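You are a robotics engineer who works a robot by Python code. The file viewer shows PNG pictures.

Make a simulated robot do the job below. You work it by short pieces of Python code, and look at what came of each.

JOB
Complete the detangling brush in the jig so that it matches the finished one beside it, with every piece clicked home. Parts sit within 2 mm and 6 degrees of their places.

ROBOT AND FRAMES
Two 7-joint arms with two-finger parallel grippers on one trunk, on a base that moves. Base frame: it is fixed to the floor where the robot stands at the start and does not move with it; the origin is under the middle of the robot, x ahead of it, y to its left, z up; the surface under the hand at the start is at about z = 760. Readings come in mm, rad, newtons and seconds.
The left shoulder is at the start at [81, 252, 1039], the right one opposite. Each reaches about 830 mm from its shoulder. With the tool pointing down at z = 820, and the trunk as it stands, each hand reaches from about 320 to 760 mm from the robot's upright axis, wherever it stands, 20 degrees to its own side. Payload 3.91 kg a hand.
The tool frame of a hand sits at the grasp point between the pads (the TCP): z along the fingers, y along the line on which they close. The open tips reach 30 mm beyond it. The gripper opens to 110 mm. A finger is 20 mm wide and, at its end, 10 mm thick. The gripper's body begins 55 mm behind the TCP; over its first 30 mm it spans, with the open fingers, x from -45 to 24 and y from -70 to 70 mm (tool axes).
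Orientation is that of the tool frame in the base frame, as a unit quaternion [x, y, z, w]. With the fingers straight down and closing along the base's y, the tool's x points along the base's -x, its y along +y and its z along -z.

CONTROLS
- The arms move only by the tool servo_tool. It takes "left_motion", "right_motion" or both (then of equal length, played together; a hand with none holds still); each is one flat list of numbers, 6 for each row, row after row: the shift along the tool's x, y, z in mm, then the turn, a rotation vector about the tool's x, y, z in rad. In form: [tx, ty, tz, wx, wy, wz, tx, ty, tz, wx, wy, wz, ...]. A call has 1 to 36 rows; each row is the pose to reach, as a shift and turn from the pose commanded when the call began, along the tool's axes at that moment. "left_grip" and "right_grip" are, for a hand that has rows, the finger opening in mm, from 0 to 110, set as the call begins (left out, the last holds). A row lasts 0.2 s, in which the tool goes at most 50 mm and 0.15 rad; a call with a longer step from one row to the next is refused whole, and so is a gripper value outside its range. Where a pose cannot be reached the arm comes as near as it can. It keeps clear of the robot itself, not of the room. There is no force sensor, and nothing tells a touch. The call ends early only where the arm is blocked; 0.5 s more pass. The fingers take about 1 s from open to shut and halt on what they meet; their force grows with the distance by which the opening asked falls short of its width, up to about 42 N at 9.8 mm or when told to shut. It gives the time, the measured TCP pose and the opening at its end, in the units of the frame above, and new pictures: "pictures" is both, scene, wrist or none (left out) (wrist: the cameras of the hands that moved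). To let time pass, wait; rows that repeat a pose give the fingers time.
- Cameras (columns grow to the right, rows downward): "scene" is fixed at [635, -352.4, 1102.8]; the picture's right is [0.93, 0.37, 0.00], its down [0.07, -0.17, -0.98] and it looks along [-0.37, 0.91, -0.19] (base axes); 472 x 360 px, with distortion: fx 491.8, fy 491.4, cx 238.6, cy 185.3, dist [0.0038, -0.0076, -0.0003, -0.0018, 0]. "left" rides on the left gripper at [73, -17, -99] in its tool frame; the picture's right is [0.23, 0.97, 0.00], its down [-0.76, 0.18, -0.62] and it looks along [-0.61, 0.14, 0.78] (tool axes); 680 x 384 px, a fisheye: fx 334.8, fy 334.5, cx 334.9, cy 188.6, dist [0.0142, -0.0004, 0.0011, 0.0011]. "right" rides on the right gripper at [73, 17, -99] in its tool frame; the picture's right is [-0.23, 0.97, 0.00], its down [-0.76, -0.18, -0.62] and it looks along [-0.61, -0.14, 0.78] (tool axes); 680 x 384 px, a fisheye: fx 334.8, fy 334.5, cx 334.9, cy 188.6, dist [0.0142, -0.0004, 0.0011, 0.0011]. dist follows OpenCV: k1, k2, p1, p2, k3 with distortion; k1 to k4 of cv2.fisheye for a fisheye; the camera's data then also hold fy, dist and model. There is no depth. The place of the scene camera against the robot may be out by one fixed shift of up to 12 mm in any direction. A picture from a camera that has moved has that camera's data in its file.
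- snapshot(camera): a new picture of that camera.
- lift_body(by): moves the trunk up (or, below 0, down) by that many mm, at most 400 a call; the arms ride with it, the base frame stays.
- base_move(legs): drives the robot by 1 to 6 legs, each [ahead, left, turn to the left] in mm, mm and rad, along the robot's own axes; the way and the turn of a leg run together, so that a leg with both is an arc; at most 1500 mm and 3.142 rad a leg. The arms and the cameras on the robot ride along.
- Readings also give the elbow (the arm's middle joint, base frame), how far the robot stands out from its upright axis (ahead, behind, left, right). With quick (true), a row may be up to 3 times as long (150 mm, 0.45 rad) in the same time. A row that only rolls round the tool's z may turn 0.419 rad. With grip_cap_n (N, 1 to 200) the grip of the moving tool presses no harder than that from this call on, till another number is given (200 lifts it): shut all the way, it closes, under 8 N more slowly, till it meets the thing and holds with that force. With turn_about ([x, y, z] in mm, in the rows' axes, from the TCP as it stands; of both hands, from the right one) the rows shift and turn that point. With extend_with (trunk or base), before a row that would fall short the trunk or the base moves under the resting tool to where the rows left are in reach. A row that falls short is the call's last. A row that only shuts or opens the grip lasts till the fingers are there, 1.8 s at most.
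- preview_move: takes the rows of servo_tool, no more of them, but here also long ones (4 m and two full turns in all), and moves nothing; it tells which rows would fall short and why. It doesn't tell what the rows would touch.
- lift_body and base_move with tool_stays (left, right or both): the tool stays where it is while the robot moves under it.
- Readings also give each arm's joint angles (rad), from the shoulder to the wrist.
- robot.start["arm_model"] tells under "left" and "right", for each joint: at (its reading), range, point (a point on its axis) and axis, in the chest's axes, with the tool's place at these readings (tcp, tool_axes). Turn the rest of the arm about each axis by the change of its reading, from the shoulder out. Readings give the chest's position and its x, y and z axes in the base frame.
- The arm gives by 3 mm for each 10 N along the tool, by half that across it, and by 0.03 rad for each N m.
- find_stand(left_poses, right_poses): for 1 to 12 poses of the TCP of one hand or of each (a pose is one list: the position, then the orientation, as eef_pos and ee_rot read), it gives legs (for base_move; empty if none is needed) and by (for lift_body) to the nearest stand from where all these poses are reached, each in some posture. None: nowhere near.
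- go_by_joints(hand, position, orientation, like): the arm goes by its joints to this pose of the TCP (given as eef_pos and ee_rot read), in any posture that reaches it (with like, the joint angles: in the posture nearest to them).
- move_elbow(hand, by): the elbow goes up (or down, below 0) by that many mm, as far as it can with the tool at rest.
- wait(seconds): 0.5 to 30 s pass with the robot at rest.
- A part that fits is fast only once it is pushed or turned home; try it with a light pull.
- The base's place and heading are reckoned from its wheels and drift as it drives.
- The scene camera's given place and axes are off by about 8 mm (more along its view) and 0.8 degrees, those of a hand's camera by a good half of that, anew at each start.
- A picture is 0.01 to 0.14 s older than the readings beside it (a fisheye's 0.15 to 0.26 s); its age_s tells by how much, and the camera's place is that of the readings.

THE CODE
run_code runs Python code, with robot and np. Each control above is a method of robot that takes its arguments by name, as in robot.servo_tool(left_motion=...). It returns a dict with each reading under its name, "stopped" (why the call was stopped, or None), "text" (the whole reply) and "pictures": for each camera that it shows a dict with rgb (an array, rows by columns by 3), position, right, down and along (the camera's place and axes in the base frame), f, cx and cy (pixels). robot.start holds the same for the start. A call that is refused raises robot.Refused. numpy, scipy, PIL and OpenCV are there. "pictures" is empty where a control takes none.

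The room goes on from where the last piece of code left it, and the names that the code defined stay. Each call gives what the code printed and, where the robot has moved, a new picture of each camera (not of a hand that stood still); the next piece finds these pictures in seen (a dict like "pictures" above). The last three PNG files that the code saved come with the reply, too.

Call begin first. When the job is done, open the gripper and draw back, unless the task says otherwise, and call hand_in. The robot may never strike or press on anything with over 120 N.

Request:
begin()

```text
The code runs in /workdir/runs/start0.
time_s: 0.0
left_eef_pos: [324.9, 502.2, 1115.4]
left_ee_rot: [0.0, 1.0, 0.0, 0.0]
left_finger_gap: 109.8
left_joint angles: [1.031, 2.117, -0.045, 1.826, 2.183, -1.838, 0.202]
left_elbow: [34.7, 541.2, 1207.0]
right_eef_pos: [426.8, 68.3, 1090.9]
right_ee_rot: [0.0, 1.0, 0.0, 0.0]
right_finger_gap: 109.8
right_joint angles: [2.443, -0.054, -1.147, 1.393, 1.805, -2.011, 1.562]
right_elbow: [392.8, -204.9, 1144.6]
trunk travel left (down, up): [-300.0, 214.0]
robot x, y, heading: [-1.7, 0.1, 0.002]
stands out: [483.0, 316.0, 610.0, 313.0]
chest position: [63.1, -0.1, 1050.1]
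chest axes: [[0.8328, 0.0, -0.5536], [0.0, 1.0, 0.0], [0.5536, 0.0, 0.8328]]
at 0 s; pictures: scene, right, left
```

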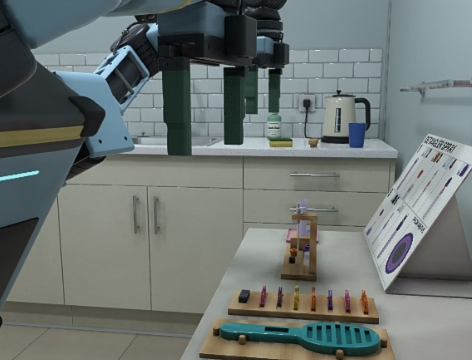

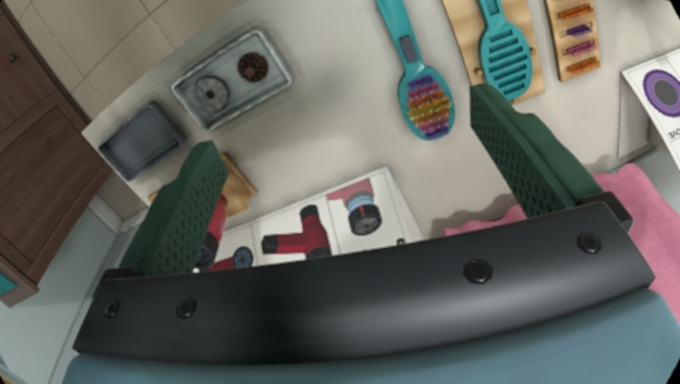

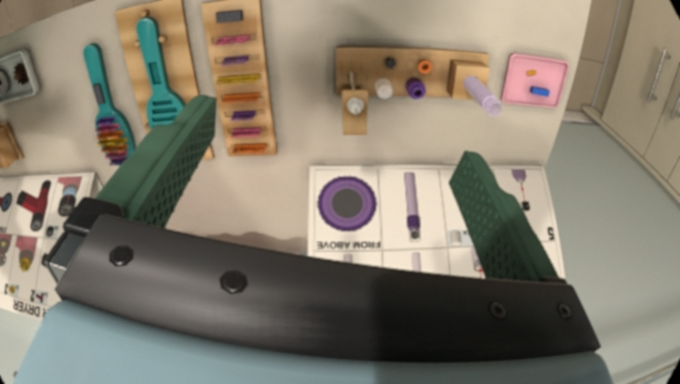

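```python
import cv2, numpy as np
from PIL import Image
print(robot.start.keys())
for k,p in robot.start['pictures'].items():
    print(k,{a:(b if a!='rgb' else b.shape) for a,b in p.items()})
def sv(name,rgb,box=None,s=3):
    im=rgb
    if box is not None:
        x0,y0,x1,y1=box; im=im[y0:y1,x0:x1]
    im=cv2.resize(im,None,fx=s,fy=s,interpolation=cv2.INTER_CUBIC)
    Image.fromarray(im).save(name)
P=robot.start['pictures']
sv('a.png',P['scene']['rgb'],(180,180,472,360),4)
sv('b.png',P['right']['rgb'],(340,0,680,200),4)
sv('c.png',P['left']['rgb'],(40,0,360,200),4)
print(robot.start['arm_model'])
print(robot.start['text'])
```

```text
dict_keys(['stopped', 'text', 'time_s', 'left_eef_pos', 'left_ee_rot', 'left_finger_gap', 'left_joint angles', 'left_elbow', 'right_eef_pos', 'right_ee_rot', 'right_finger_gap', 'right_joint angles', 'right_elbow', 'trunk travel left (down, up)', 'robot x, y, heading', 'stands out', 'chest position', 'chest axes', 'pictures', 'arm_model'])
scene {'position': array([ 635. , -352.4, 1102.8]), 'right': array([0.9283, 0.3717, 0.    ]), 'down': array([ 0.0699, -0.1744, -0.9822]), 'along': array([-0.3651,  0.9118, -0.1879]), 'f': 491.8, 'cx': 238.6, 'cy': 185.3, 'fy': 491.4, 'dist': array([ 0.0038, -0.0076, -0.0003, -0.0018,  0.    ]), 'model': 'radial', 'age_s': 0.044, 'rgb': (360, 472, 3)}
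right {'position': array([ 353. ,   84.3, 1189.6]), 'right': array([ 2.283e-01,  9.736e-01, -5.000e-04]), 'down': array([ 0.7617, -0.1782,  0.623 ]), 'along': array([ 0.6065, -0.1426, -0.7822]), 'f': 334.8, 'cx': 334.9, 'cy': 188.6, 'fy': 334.5, 'dist': array([ 0.0142, -0.0004,  0.0011,  0.0011]), 'model': 'fisheye', 'age_s': 0.248, 'rgb': (384, 680, 3)}
left {'position': array([ 251.9,  485.7, 1214.3]), 'right': array([-2.284e-01,  9.735e-01, -9.000e-04]), 'down': array([0.7609, 0.1791, 0.6237]), 'along': array([ 0.6073,  0.1418, -0.7816]), 'f': 334.8, 'cx': 334.9, 'cy': 188.6, 'fy': 334.5, 'dist': array([ 0.0142, -0.0004,  0.0011,  0.0011]), 'model': 'fisheye', 'age_s': 0.209, 'rgb': (384, 680, 3)}
{'left': {'at': [1.03079, 2.11778, -0.04468, 1.82596, 2.18271, -1.83731, 0.20176], 'range': [[-1.15192, 2.96706], [-0.40143, 2.56563], [-2.56563, 2.56563], [0.03491, 2.51327], [-2.86234, 2.86234], [-2.00713, 2.00713], [-3.00197, 3.00197]], 'point': [[20.0, 182.0, 0.0], [20.0, 252.0, 0.0], [-24.5, 337.3, 26.7], [-112.1, 536.9, 114.1], [-57.8, 542.9, 201.2], [76.1, 502.6, 356.3], [106.6, 502.6, 310.5]], 'axis': [[0.0, -1.0, 0.0], [0.5141, 0.0, 0.8577], [0.4461, -0.8541, -0.2674], [0.7089, 0.5196, -0.477], [-0.6412, 0.1932, -0.7426], [-0.1668, -0.9797, -0.1109], [-0.5536, 0.0, 0.8328]], 'slides': [False, False, False, False, False, False, False], 'tcp': [181.3, 502.6, 198.1], 'tool_axes': [[-0.8328, -0.0001, -0.5536], [0.0, 1.0, -0.0001], [0.5536, 0.0, -0.8328]]}, 'right': {'at': [2.44398, -0.05463, -1.14686, 1.39225, 1.80502, -2.0101, 1.5619], 'range': [[-1.15192, 2.96706], [-0.40143, 2.56563], [-2.56563, 2.56563], [0.03491, 2.51327], [-2.86234, 2.86234], [-2.00713, 2.00713], [-3.00197, 3.00197]], 'point': [[20.0, -182.0, 0.0], [20.0, -252.0, 0.0], [84.0, -246.5, 76.4], [223.1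, -206.5, 261.4], [221.4, -120.7, 318.1], [173.8, 68.4, 392.9], [204.3, 68.3, 347.1]], 'axis': [[0.0, -1.0, 0.0], [0.7664, 0.0, -0.6424], [0.6414, 0.0547, 0.7652], [-0.6841, -0.4108, 0.6028], [-0.2279, 0.9053, 0.3583], [0.8327, -0.0095, 0.5536], [0.5536, -0.0007, -0.8328]], 'slides': [False, False, False, False, False, False, False], 'tcp': [279.0, 68.2, 234.7], 'tool_axes': [[-0.8328, 0.0006, -0.5536], [0.0009, 1.0, -0.0003], [0.5536, -0.0007, -0.8328]]}}
time_s: 0.0
left_eef_pos: [324.9, 502.2, 1115.4]
left_ee_rot: [0.0, 1.0, 0.0, 0.0]
left_finger_gap: 109.8
left_joint angles: [1.031, 2.117, -0.045, 1.826, 2.183, -1.838, 0.202]
left_elbow: [34.7, 541.2, 1207.0]
right_eef_pos: [426.8, 68.3, 1090.9]
right_ee_rot: [0.0, 1.0, 0.0, 0.0]
right_finger_gap: 109.8
right_joint angles: [2.443, -0.054, -1.147, 1.393, 1.805, -2.011, 1.562]
right_elbow: [392.8, -204.9, 1144.6]
trunk travel left (down, up): [-300.0, 214.0]
robot x, y, heading: [-1.7, 0.1, 0.002]
stands out: [483.0, 316.0, 610.0, 313.0]
chest position: [63.1, -0.1, 1050.1]
chest axes: [[0.8328, 0.0, -0.5536], [0.0, 1.0, 0.0], [0.5536, 0.0, 0.8328]]
at 0 s; pictures: a.png, b.png, c.png
```

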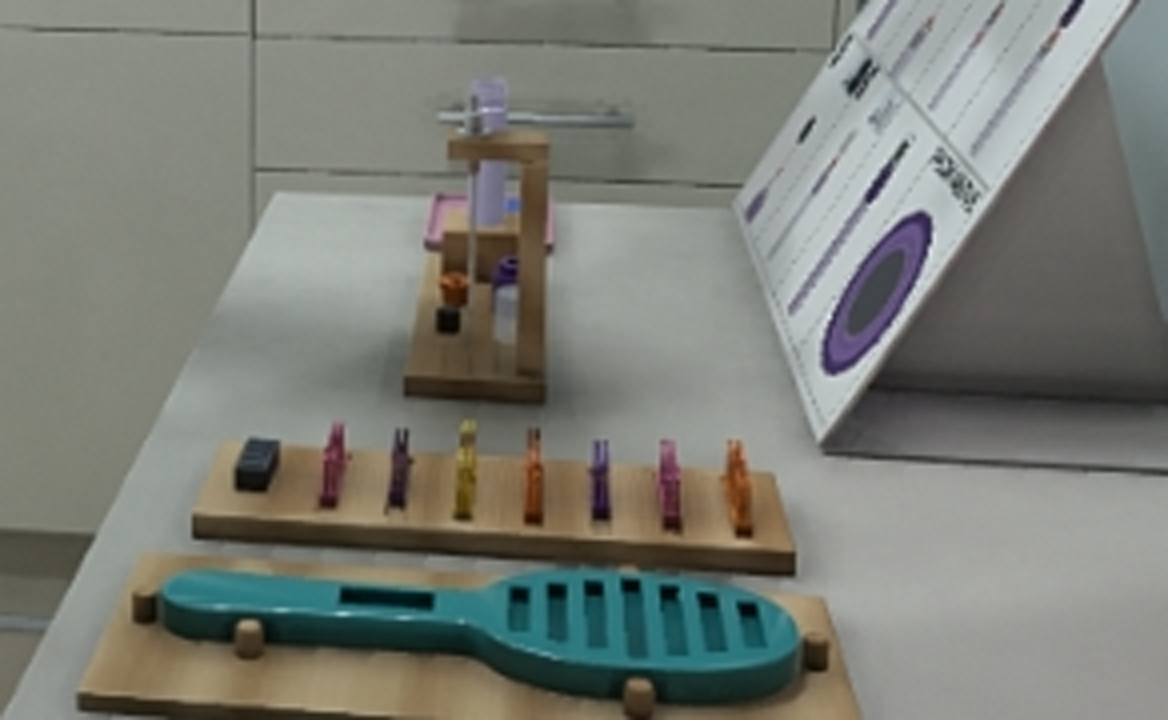

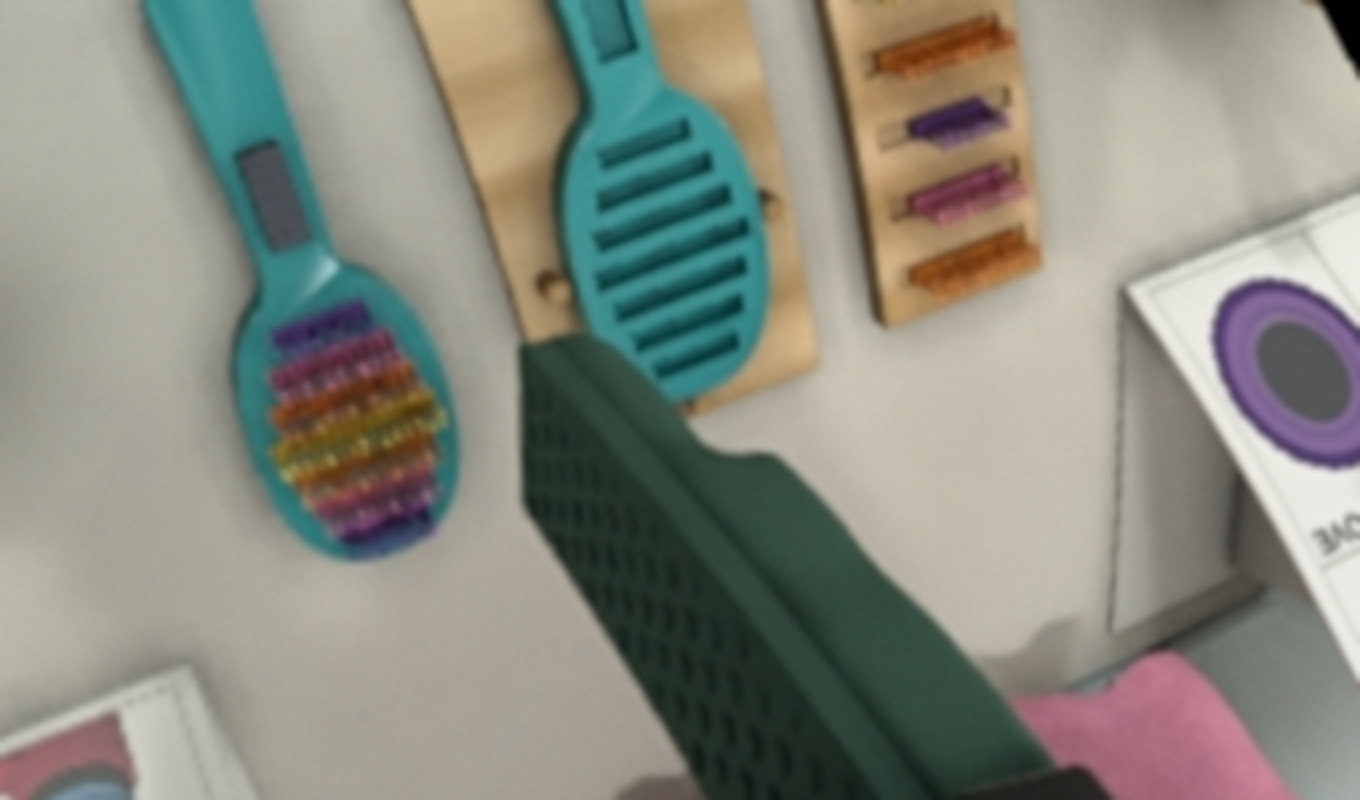

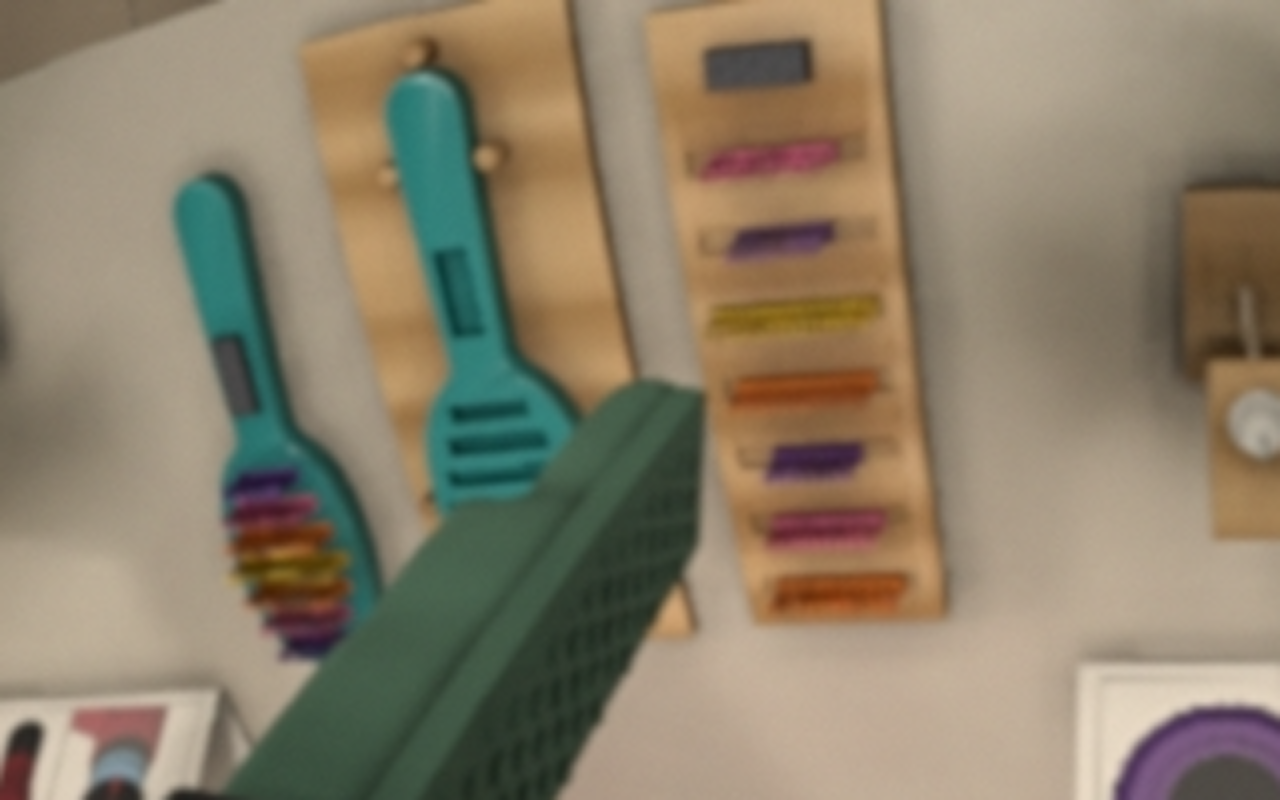

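```python
from scipy.spatial.transform import Rotation as Rot
import pickle, os
def Kd(p):
    return np.array([[p['f'],0,p['cx']],[0,p['fy'],p['cy']],[0,0,1.]]), np.array(p['dist'],float)
def Rc(p): return np.array([p['right'],p['down'],p['along']]).T
def ray(p,uv):
    K,D=Kd(p); uv=np.array(uv,float).reshape(-1,1,2)
    if p['model']=='fisheye': n=cv2.fisheye.undistortPoints(uv,K,D)
    else: n=cv2.undistortPoints(uv,K,D)
    n=n.reshape(-1,2); d=np.c_[n,np.ones(len(n))]@Rc(p).T
    return d/np.linalg.norm(d,axis=1,keepdims=True)
def bp(p,uv,z):
    d=ray(p,uv); o=np.array(p['position'])
    return o+d*((z-o[2])/d[:,2])[:,None]
def proj(p,X):
    X=np.array(X,float).reshape(-1,3); c=(X-p['position'])@Rc(p)
    if p['model']=='fisheye':
        r=np.hypot(c[:,0],c[:,1])+1e-12; th=np.arctan2(r,c[:,2]); k=p['dist']
        td=th*(1+k[0]*th**2+k[1]*th**4+k[2]*th**6+k[3]*th**8)
        return np.c_[p['f']*td*c[:,0]/r+p['cx'],p['fy']*td*c[:,1]/r+p['cy']]
    K,D=Kd(p)
    return cv2.projectPoints(c,np.zeros(3),np.zeros(3),K,D)[0].reshape(-1,2)
def tri(obs):
    A=np.zeros((3,3));b=np.zeros(3)
    for p,uv in obs:
        d=ray(p,uv)[0];M=np.eye(3)-np.outer(d,d);A+=M;b+=M@p['position']
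    X=np.linalg.solve(A,b)
    return X,[np.round(proj(p,X)[0]-uv,1) for p,uv in obs]
np.set_printoptions(precision=2,suppress=True,linewidth=160)
S,R_,L_=P['scene'],P['right'],P['left']
print('pad',tri([(S,(180+258/4,180+455/4)),(L_,(40+758/4,63/4))]))
print('orange last',tri([(S,(180+738/4,180+490/4)),(L_,(40+840/4,592/4)),(R_,(340+972/4,268/4))]))
print('pocket',tri([(S,(180+388/4,180+598/4)),(L_,(40+458/4,292/4))]))
print('slot1',tri([(S,(180+520/4,180+610/4)),(L_,(40+490/4,411/4)),(R_,(340+645/4,143/4))]))
print('ref',tri([(L_,(40+236/4,376/4)),(R_,(340+272/4,195/4))]))
print('card corner',tri([(S,(180+822/4,180+447/4)),(L_,(40+1080/4,663/4)),(R_,(340+1125/4,288/4))]))
def ortho(p,x0,x1,y0,y1,z,s=4):
    # image up = +x, image right = -y
    xs=np.arange(x1,x0,-1/s); ys=np.arange(y1,y0,-1/s)
    Y,X=np.meshgrid(ys,xs)
    uv=proj(p,np.c_[X.ravel(),Y.ravel(),np.full(X.size,z)]).astype(np.float32)
    return cv2.remap(p['rgb'],uv[:,0].reshape(X.shape),uv[:,1].reshape(X.shape),cv2.INTER_CUBIC)
Image.fromarray(np.hstack([ortho(L_,300,800,0,550,770,1.5),ortho(R_,300,800,0,550,770,1.5)])).save('a.png')
```

```text
pad (array([351.35, 367.17, 769.51]), [array([-3.5,  0.3]), array([1.1, 4. ])])
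orange last (array([542.95, 420.45, 768.87]), [array([-2.2, -2.7]), array([ 2.8, -2.5]), array([-3.1,  4.5])])
pocket (array([445.22, 258.14, 774.78]), [array([-2.2,  0.4]), array([0.5, 1.9])])
slot1 (array([485.36, 275.07, 774.11]), [array([-4.1, -2.4]), array([ 3. , -2.5]), array([-1.9,  6.9])])
ref (array([481.57, 150.5 , 778.2 ]), [array([-0.4, -3.5]), array([1.9, 4.1])])
card corner (array([566.05, 522.11, 752.42]), [array([-2.6, -3.2]), array([ 3.4, -2.6]), array([-4. ,  4.9])])
at 0 s; pictures: a.png
```

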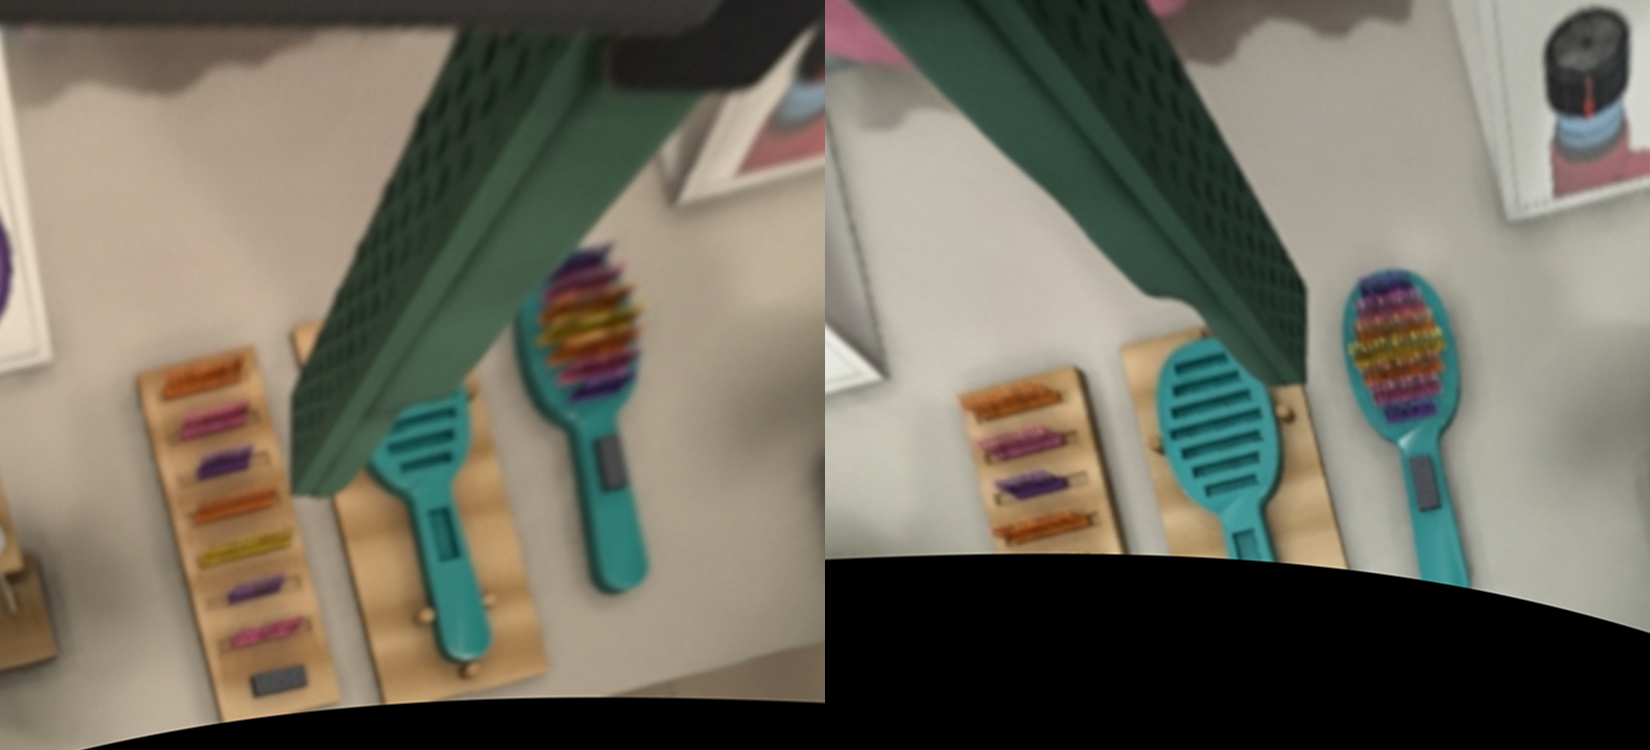

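```python
R0=np.diag([-1.,1,-1])
def Rz(d): return Rot.from_euler('z',d,degrees=True).as_matrix()
def Ry(d): return Rot.from_euler('y',d,degrees=True).as_matrix()
def Rx(d): return Rot.from_euler('x',d,degrees=True).as_matrix()
CMD={h:[np.array(robot.start[h+'_eef_pos'],float),Rot.from_quat(robot.start[h+'_ee_rot']).as_matrix()] for h in('left','right')}
LAST={'r':robot.start}
def rows_to(h,pos,R,step=30,astep=0.1,hold=0):
    p0,Ra=CMD[h]; d=Ra.T@(np.array(pos,float)-p0); w=Rot.from_matrix(Ra.T@R).as_rotvec()
    n=int(max(1,np.ceil(np.linalg.norm(d)/step),np.ceil(np.linalg.norm(w)/astep)))
    rows=[np.r_[d*(i+1)/n,w*(i+1)/n] for i in range(n)]
    return rows+[rows[-1]]*hold
def meas(h,r=None):
    r=r or LAST['r']; return np.array(r[h+'_eef_pos'],float),Rot.from_quat(r[h+'_ee_rot']).as_matrix()
def mv(h,pos=None,R=None,grip=None,step=30,astep=0.1,hold=0,quiet=False,**kw):
    if pos is None: pos=CMD[h][0]
    if R is None: R=CMD[h][1]
    rows=rows_to(h,pos,R,step,astep,hold)
    assert len(rows)<=36,len(rows)
    a={h+'_motion':[float(x) for x in np.ravel(rows)]}
    if grip is not None: a[h+'_grip']=float(grip)
    r=robot.servo_tool(**a,**kw); LAST['r']=r
    CMD[h]=[np.array(pos,float),np.array(R)]
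    p,Rm=meas(h)
    if not quiet or r['stopped']:
        print(h,'at',p,'err',p-CMD[h][0],'rot err deg',np.degrees(Rot.from_matrix(Rm@R.T).as_rotvec()),'gap',r[h+'_finger_gap'],'stopped',r['stopped'])
    if r['stopped']: print(r['text']); raise RuntimeError('stopped')
    return r
def prev(h,pos,R):
    rows=rows_to(h,pos,R)
    r=robot.preview_move(**{h+'_motion':[float(x) for x in np.ravel(rows)]}); print(r['text'])
SH=[]
def shot(cam,tag=''):
    r=robot.snapshot(camera=cam); p=dict(r['pictures'][cam]); p['cam']=cam;p['tag']=tag
    rr=r if 'left_eef_pos' in r else LAST['r']
    if cam!='scene': p['tp'],p['tR']=meas(cam,rr); p['gap']=rr[cam+'_finger_gap']
    SH.append(p); p['i']=len(SH)-1
    return p
prev('left',[430,320,900],Rz(15)@R0)
r=mv('left',[420,330,1000],Rz(15)@R0)
print(r['text'])
r=robot.snapshot(camera='left'); print(r.keys(), r['text'])
p=shot('left'); sv('a.png',p['rgb'],None,2)
```

```text
every row is in reach
left at [418.5 330.9 996.5] err [-1.5  0.9 -3.5] rot err deg [-0.26  0.2  -0.18] gap 109.8 stopped None
time_s: 2.1
left_eef_pos: [418.5, 330.9, 996.5]
left_ee_rot: [-0.129, 0.992, -0.002, -0.002]
left_finger_gap: 109.8
left_joint angles: [0.349, 2.337, 0.349, 2.072, 2.257, -1.26, 0.878]
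left_elbow: [164.5, 486.9, 1264.3]
right_eef_pos: [426.6, 68.2, 1091.1]
right_ee_rot: [0.0, 1.0, -0.001, 0.0]
right_finger_gap: 109.8
right_joint angles: [2.443, -0.054, -1.147, 1.393, 1.805, -2.011, 1.562]
right_elbow: [391.8, -206.2, 1143.1]
left joints allow a turn about the tool's z of: [4.014, -2.269]
trunk travel left (down, up): [-300.0, 214.0]
robot x, y, heading: [-1.7, 0.1, 0.002]
stands out: [482.0, 316.0, 565.0, 313.0]
chest position: [62.9, -0.2, 1050.3]
chest axes: [[0.833, 0.0001, -0.5533], [-0.0001, 1.0, 0.0001], [0.5533, 0.0, 0.833]]
dict_keys(['stopped', 'text', 'taken', 'pictures']) taken
at 2 s; pictures: scene, left, a.png
```

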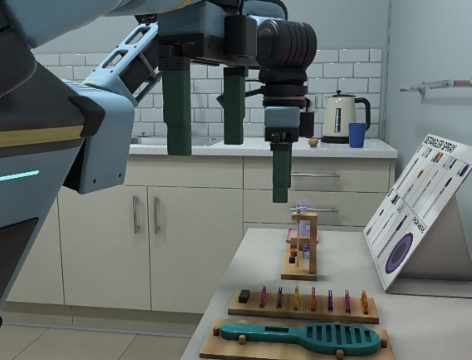

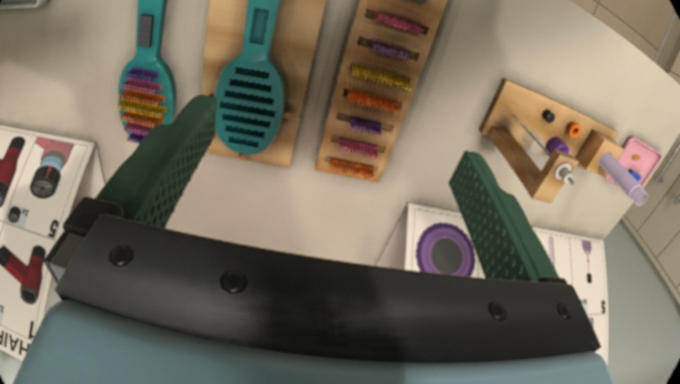

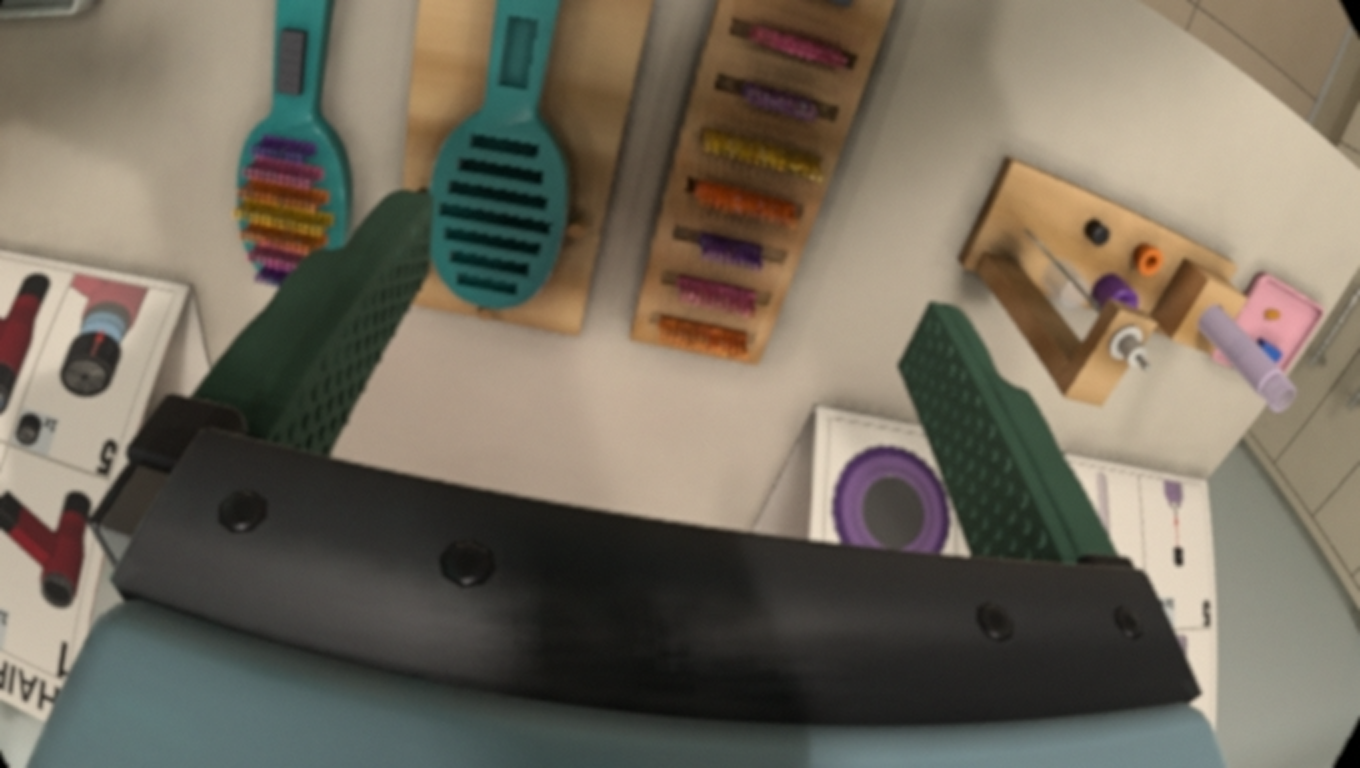

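```python
r=robot.wait(seconds=1); LAST['r']=r; print(meas('left'))
r=mv('left',[510,280,860],Rz(15)@R0,hold=3)
p=shot('left','head'); sv('a.png',p['rgb'],(120,0,560,260),3)
r=mv('left',[510,405,860],Rz(15)@R0,hold=3)
p=shot('left','rack far'); sv('b.png',p['rgb'],(120,0,560,260),3)
r=mv('left',[410,380,860],Rz(15)@R0,hold=3)
p=shot('left','rack near'); sv('c.png',p['rgb'],(120,0,560,260),3)
print(r['text'])
```

```text
(array([418.6, 331.4, 996.7]), array([[-0.97, -0.26, -0.  ],
       [-0.26,  0.97, -0.  ],
       [ 0.  , -0.  , -1.  ]]))
left at [510.4 281.8 859.4] err [ 0.4  1.8 -0.6] rot err deg [-0.24  0.08 -0.41] gap 109.8 stopped None
left at [509.3 405.9 859.4] err [-0.7  0.9 -0.6] rot err deg [-0.24  0.08 -0.3 ] gap 109.8 stopped None
left at [409.3 378.3 859.2] err [-0.7 -1.7 -0.8] rot err deg [-0.24  0.08 -0.3 ] gap 109.8 stopped None
time_s: 8.2
left_eef_pos: [409.3, 378.3, 859.2]
left_ee_rot: [-0.128, 0.992, -0.002, -0.001]
left_finger_gap: 109.8
left_joint angles: [0.01, 1.915, 0.464, 2.173, 1.738, -1.295, 1.009]
left_elbow: [170.4, 559.2, 1127.4]
right_eef_pos: [426.8, 68.2, 1090.9]
right_ee_rot: [0.0, 1.0, 0.0, 0.0]
right_finger_gap: 109.8
right_joint angles: [2.447, -0.056, -1.145, 1.391, 1.806, -2.012, 1.562]
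right_elbow: [393.2, -206.2, 1144.8]
left joints allow a turn about the tool's z of: [4.014, -2.269]
trunk travel left (down, up): [-300.0, 214.0]
robot x, y, heading: [-1.7, 0.1, 0.002]
stands out: [483.0, 316.0, 639.0, 313.0]
chest position: [63.6, 0.7, 1048.5]
chest axes: [[0.8323, 0.0, -0.5544], [0.0, 1.0, 0.0], [0.5544, 0.0, 0.8323]]
at 8 s; pictures: scene, left, a.png, b.png, c.png
```

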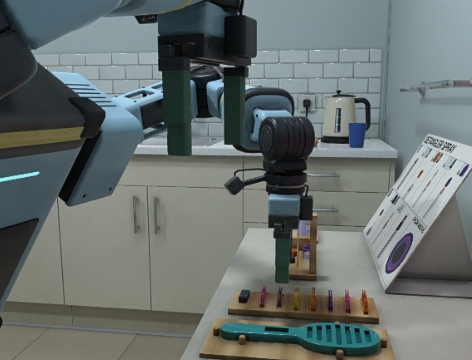

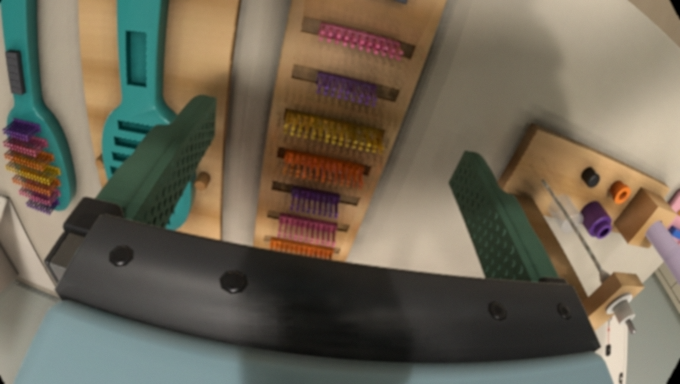

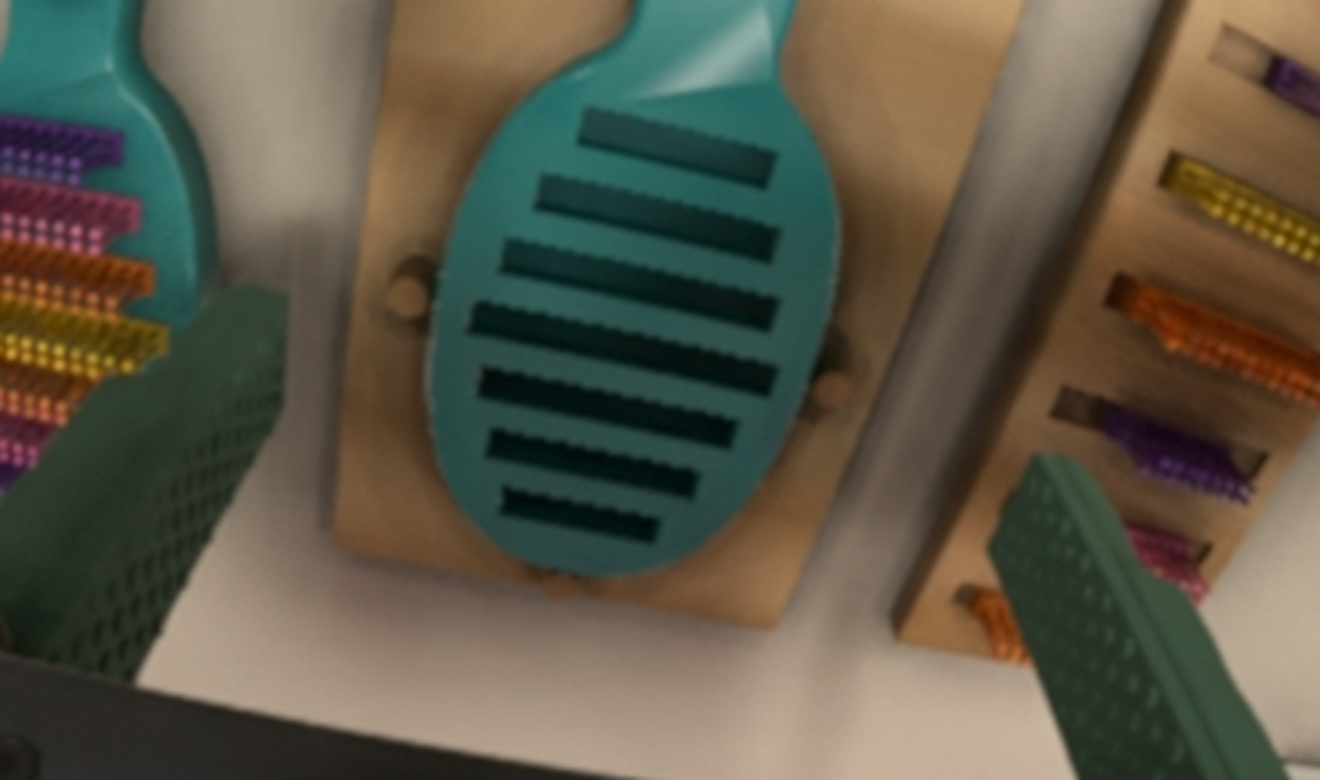

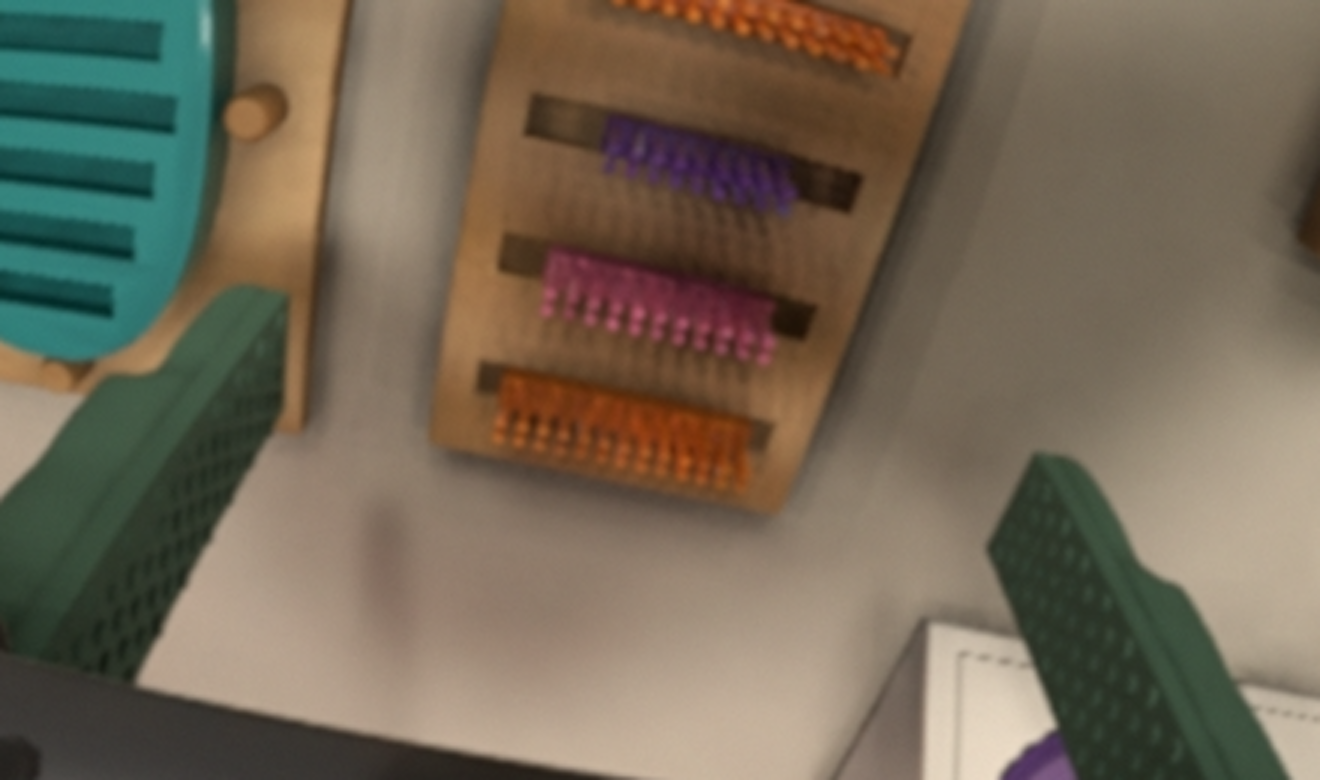

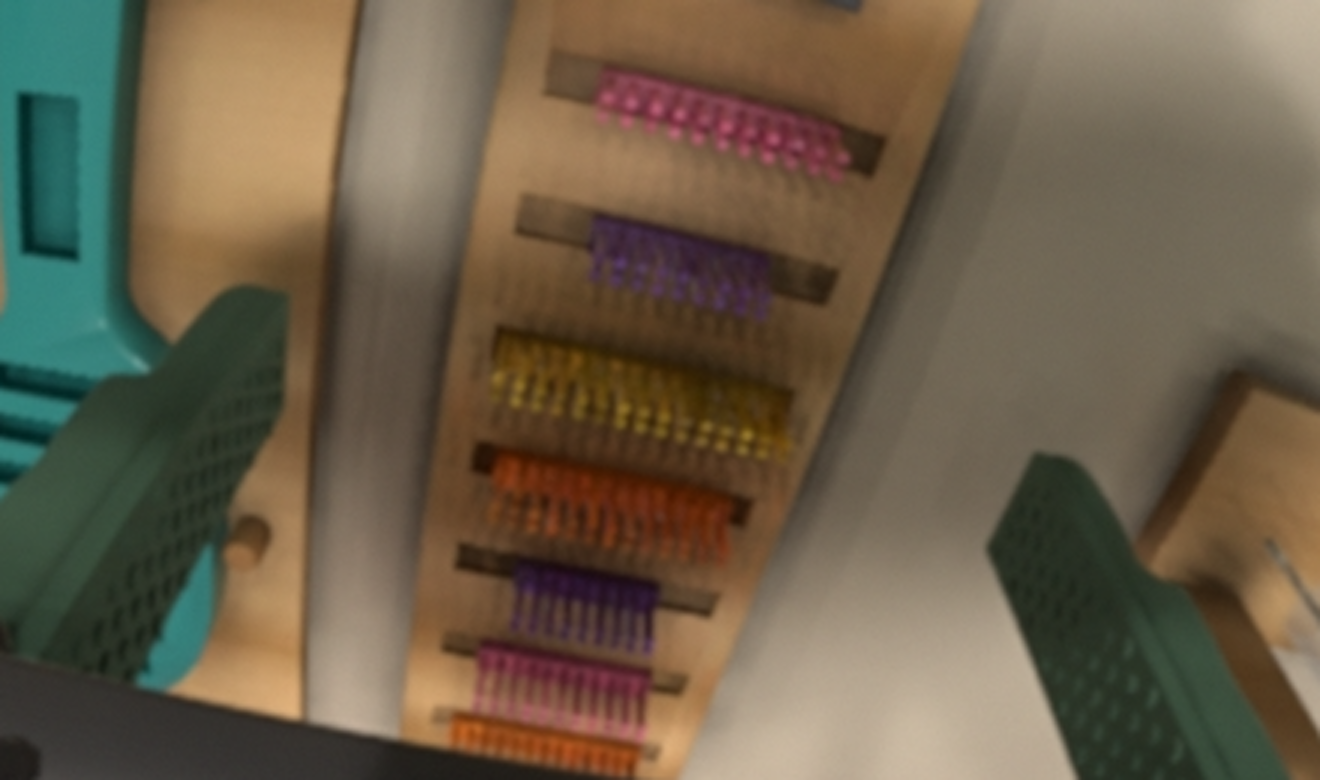

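```python
prev('right',[430,-200,1060],R0)
r=mv('right',[430,-200,1060],R0)
r=mv('left',[330,360,870],Rz(15)@R0,hold=3); p=shot('left','rack pad'); sv('a.png',p['rgb'],(120,0,560,260),3)
r=mv('left',[440,255,860],Rz(15)@R0,hold=3); p=shot('left','pocket'); 
prev('left',[520,165,850],Rz(15)@R0)
r=mv('left',[520,165,850],Rz(15)@R0,hold=3); p=shot('left','ref head'); sv('b.png',p['rgb'],(180,0,480,220),5)
r=mv('left',[470,150,850],Rz(15)@R0,hold=3); p=shot('left','ref pad'); sv('c.png',p['rgb'],(180,0,480,250),5)
print(r['text'])
```

```text
every row is in reach
right at [ 429.3 -197.8 1059.4] err [-0.7  2.2 -0.6] rot err deg [0. 0. 0.] gap 109.8 stopped None
left at [331.1 359.4 868.4] err [ 1.1 -0.6 -1.6] rot err deg [-0.24  0.08 -0.3 ] gap 109.8 stopped None
left at [441.5 255.4 859.7] err [ 1.5  0.4 -0.3] rot err deg [-0.13  0.1   0.29] gap 109.8 stopped None
every row is in reach
left at [520.9 165.  849.7] err [ 0.9  0.  -0.3] rot err deg [-0.01  0.11  0.17] gap 109.8 stopped None
left at [470.9 150.6 849.6] err [ 0.9  0.6 -0.4] rot err deg [-0.01  0.11  0.17] gap 109.8 stopped None
time_s: 16.6
left_eef_pos: [470.9, 150.6, 849.6]
left_ee_rot: [-0.132, 0.991, 0.0, -0.001]
left_finger_gap: 109.8
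left_joint angles: [-0.618, 2.524, 1.14, 1.974, 1.77, -1.265, 1.529]
left_elbow: [353.9, 422.1, 1127.0]
right_eef_pos: [429.2, -198.6, 1061.8]
right_ee_rot: [0.0, 1.0, 0.0, 0.0]
right_finger_gap: 109.8
right_joint angles: [2.553, 0.773, -1.372, 1.936, 2.025, -1.895, 1.267]
right_elbow: [318.0, -465.0, 1141.0]
left joints allow a turn about the tool's z of: [4.538, -1.396]
trunk travel left (down, up): [-300.0, 214.0]
robot x, y, heading: [-1.7, 0.1, 0.002]
stands out: [519.0, 316.0, 496.0, 533.0]
chest position: [64.1, 0.1, 1047.2]
chest axes: [[0.8315, 0.0, -0.5556], [0.0, 1.0, 0.0], [0.5556, 0.0, 0.8315]]
at 17 s; pictures: scene, right, left, a.png, b.png, c.png
```

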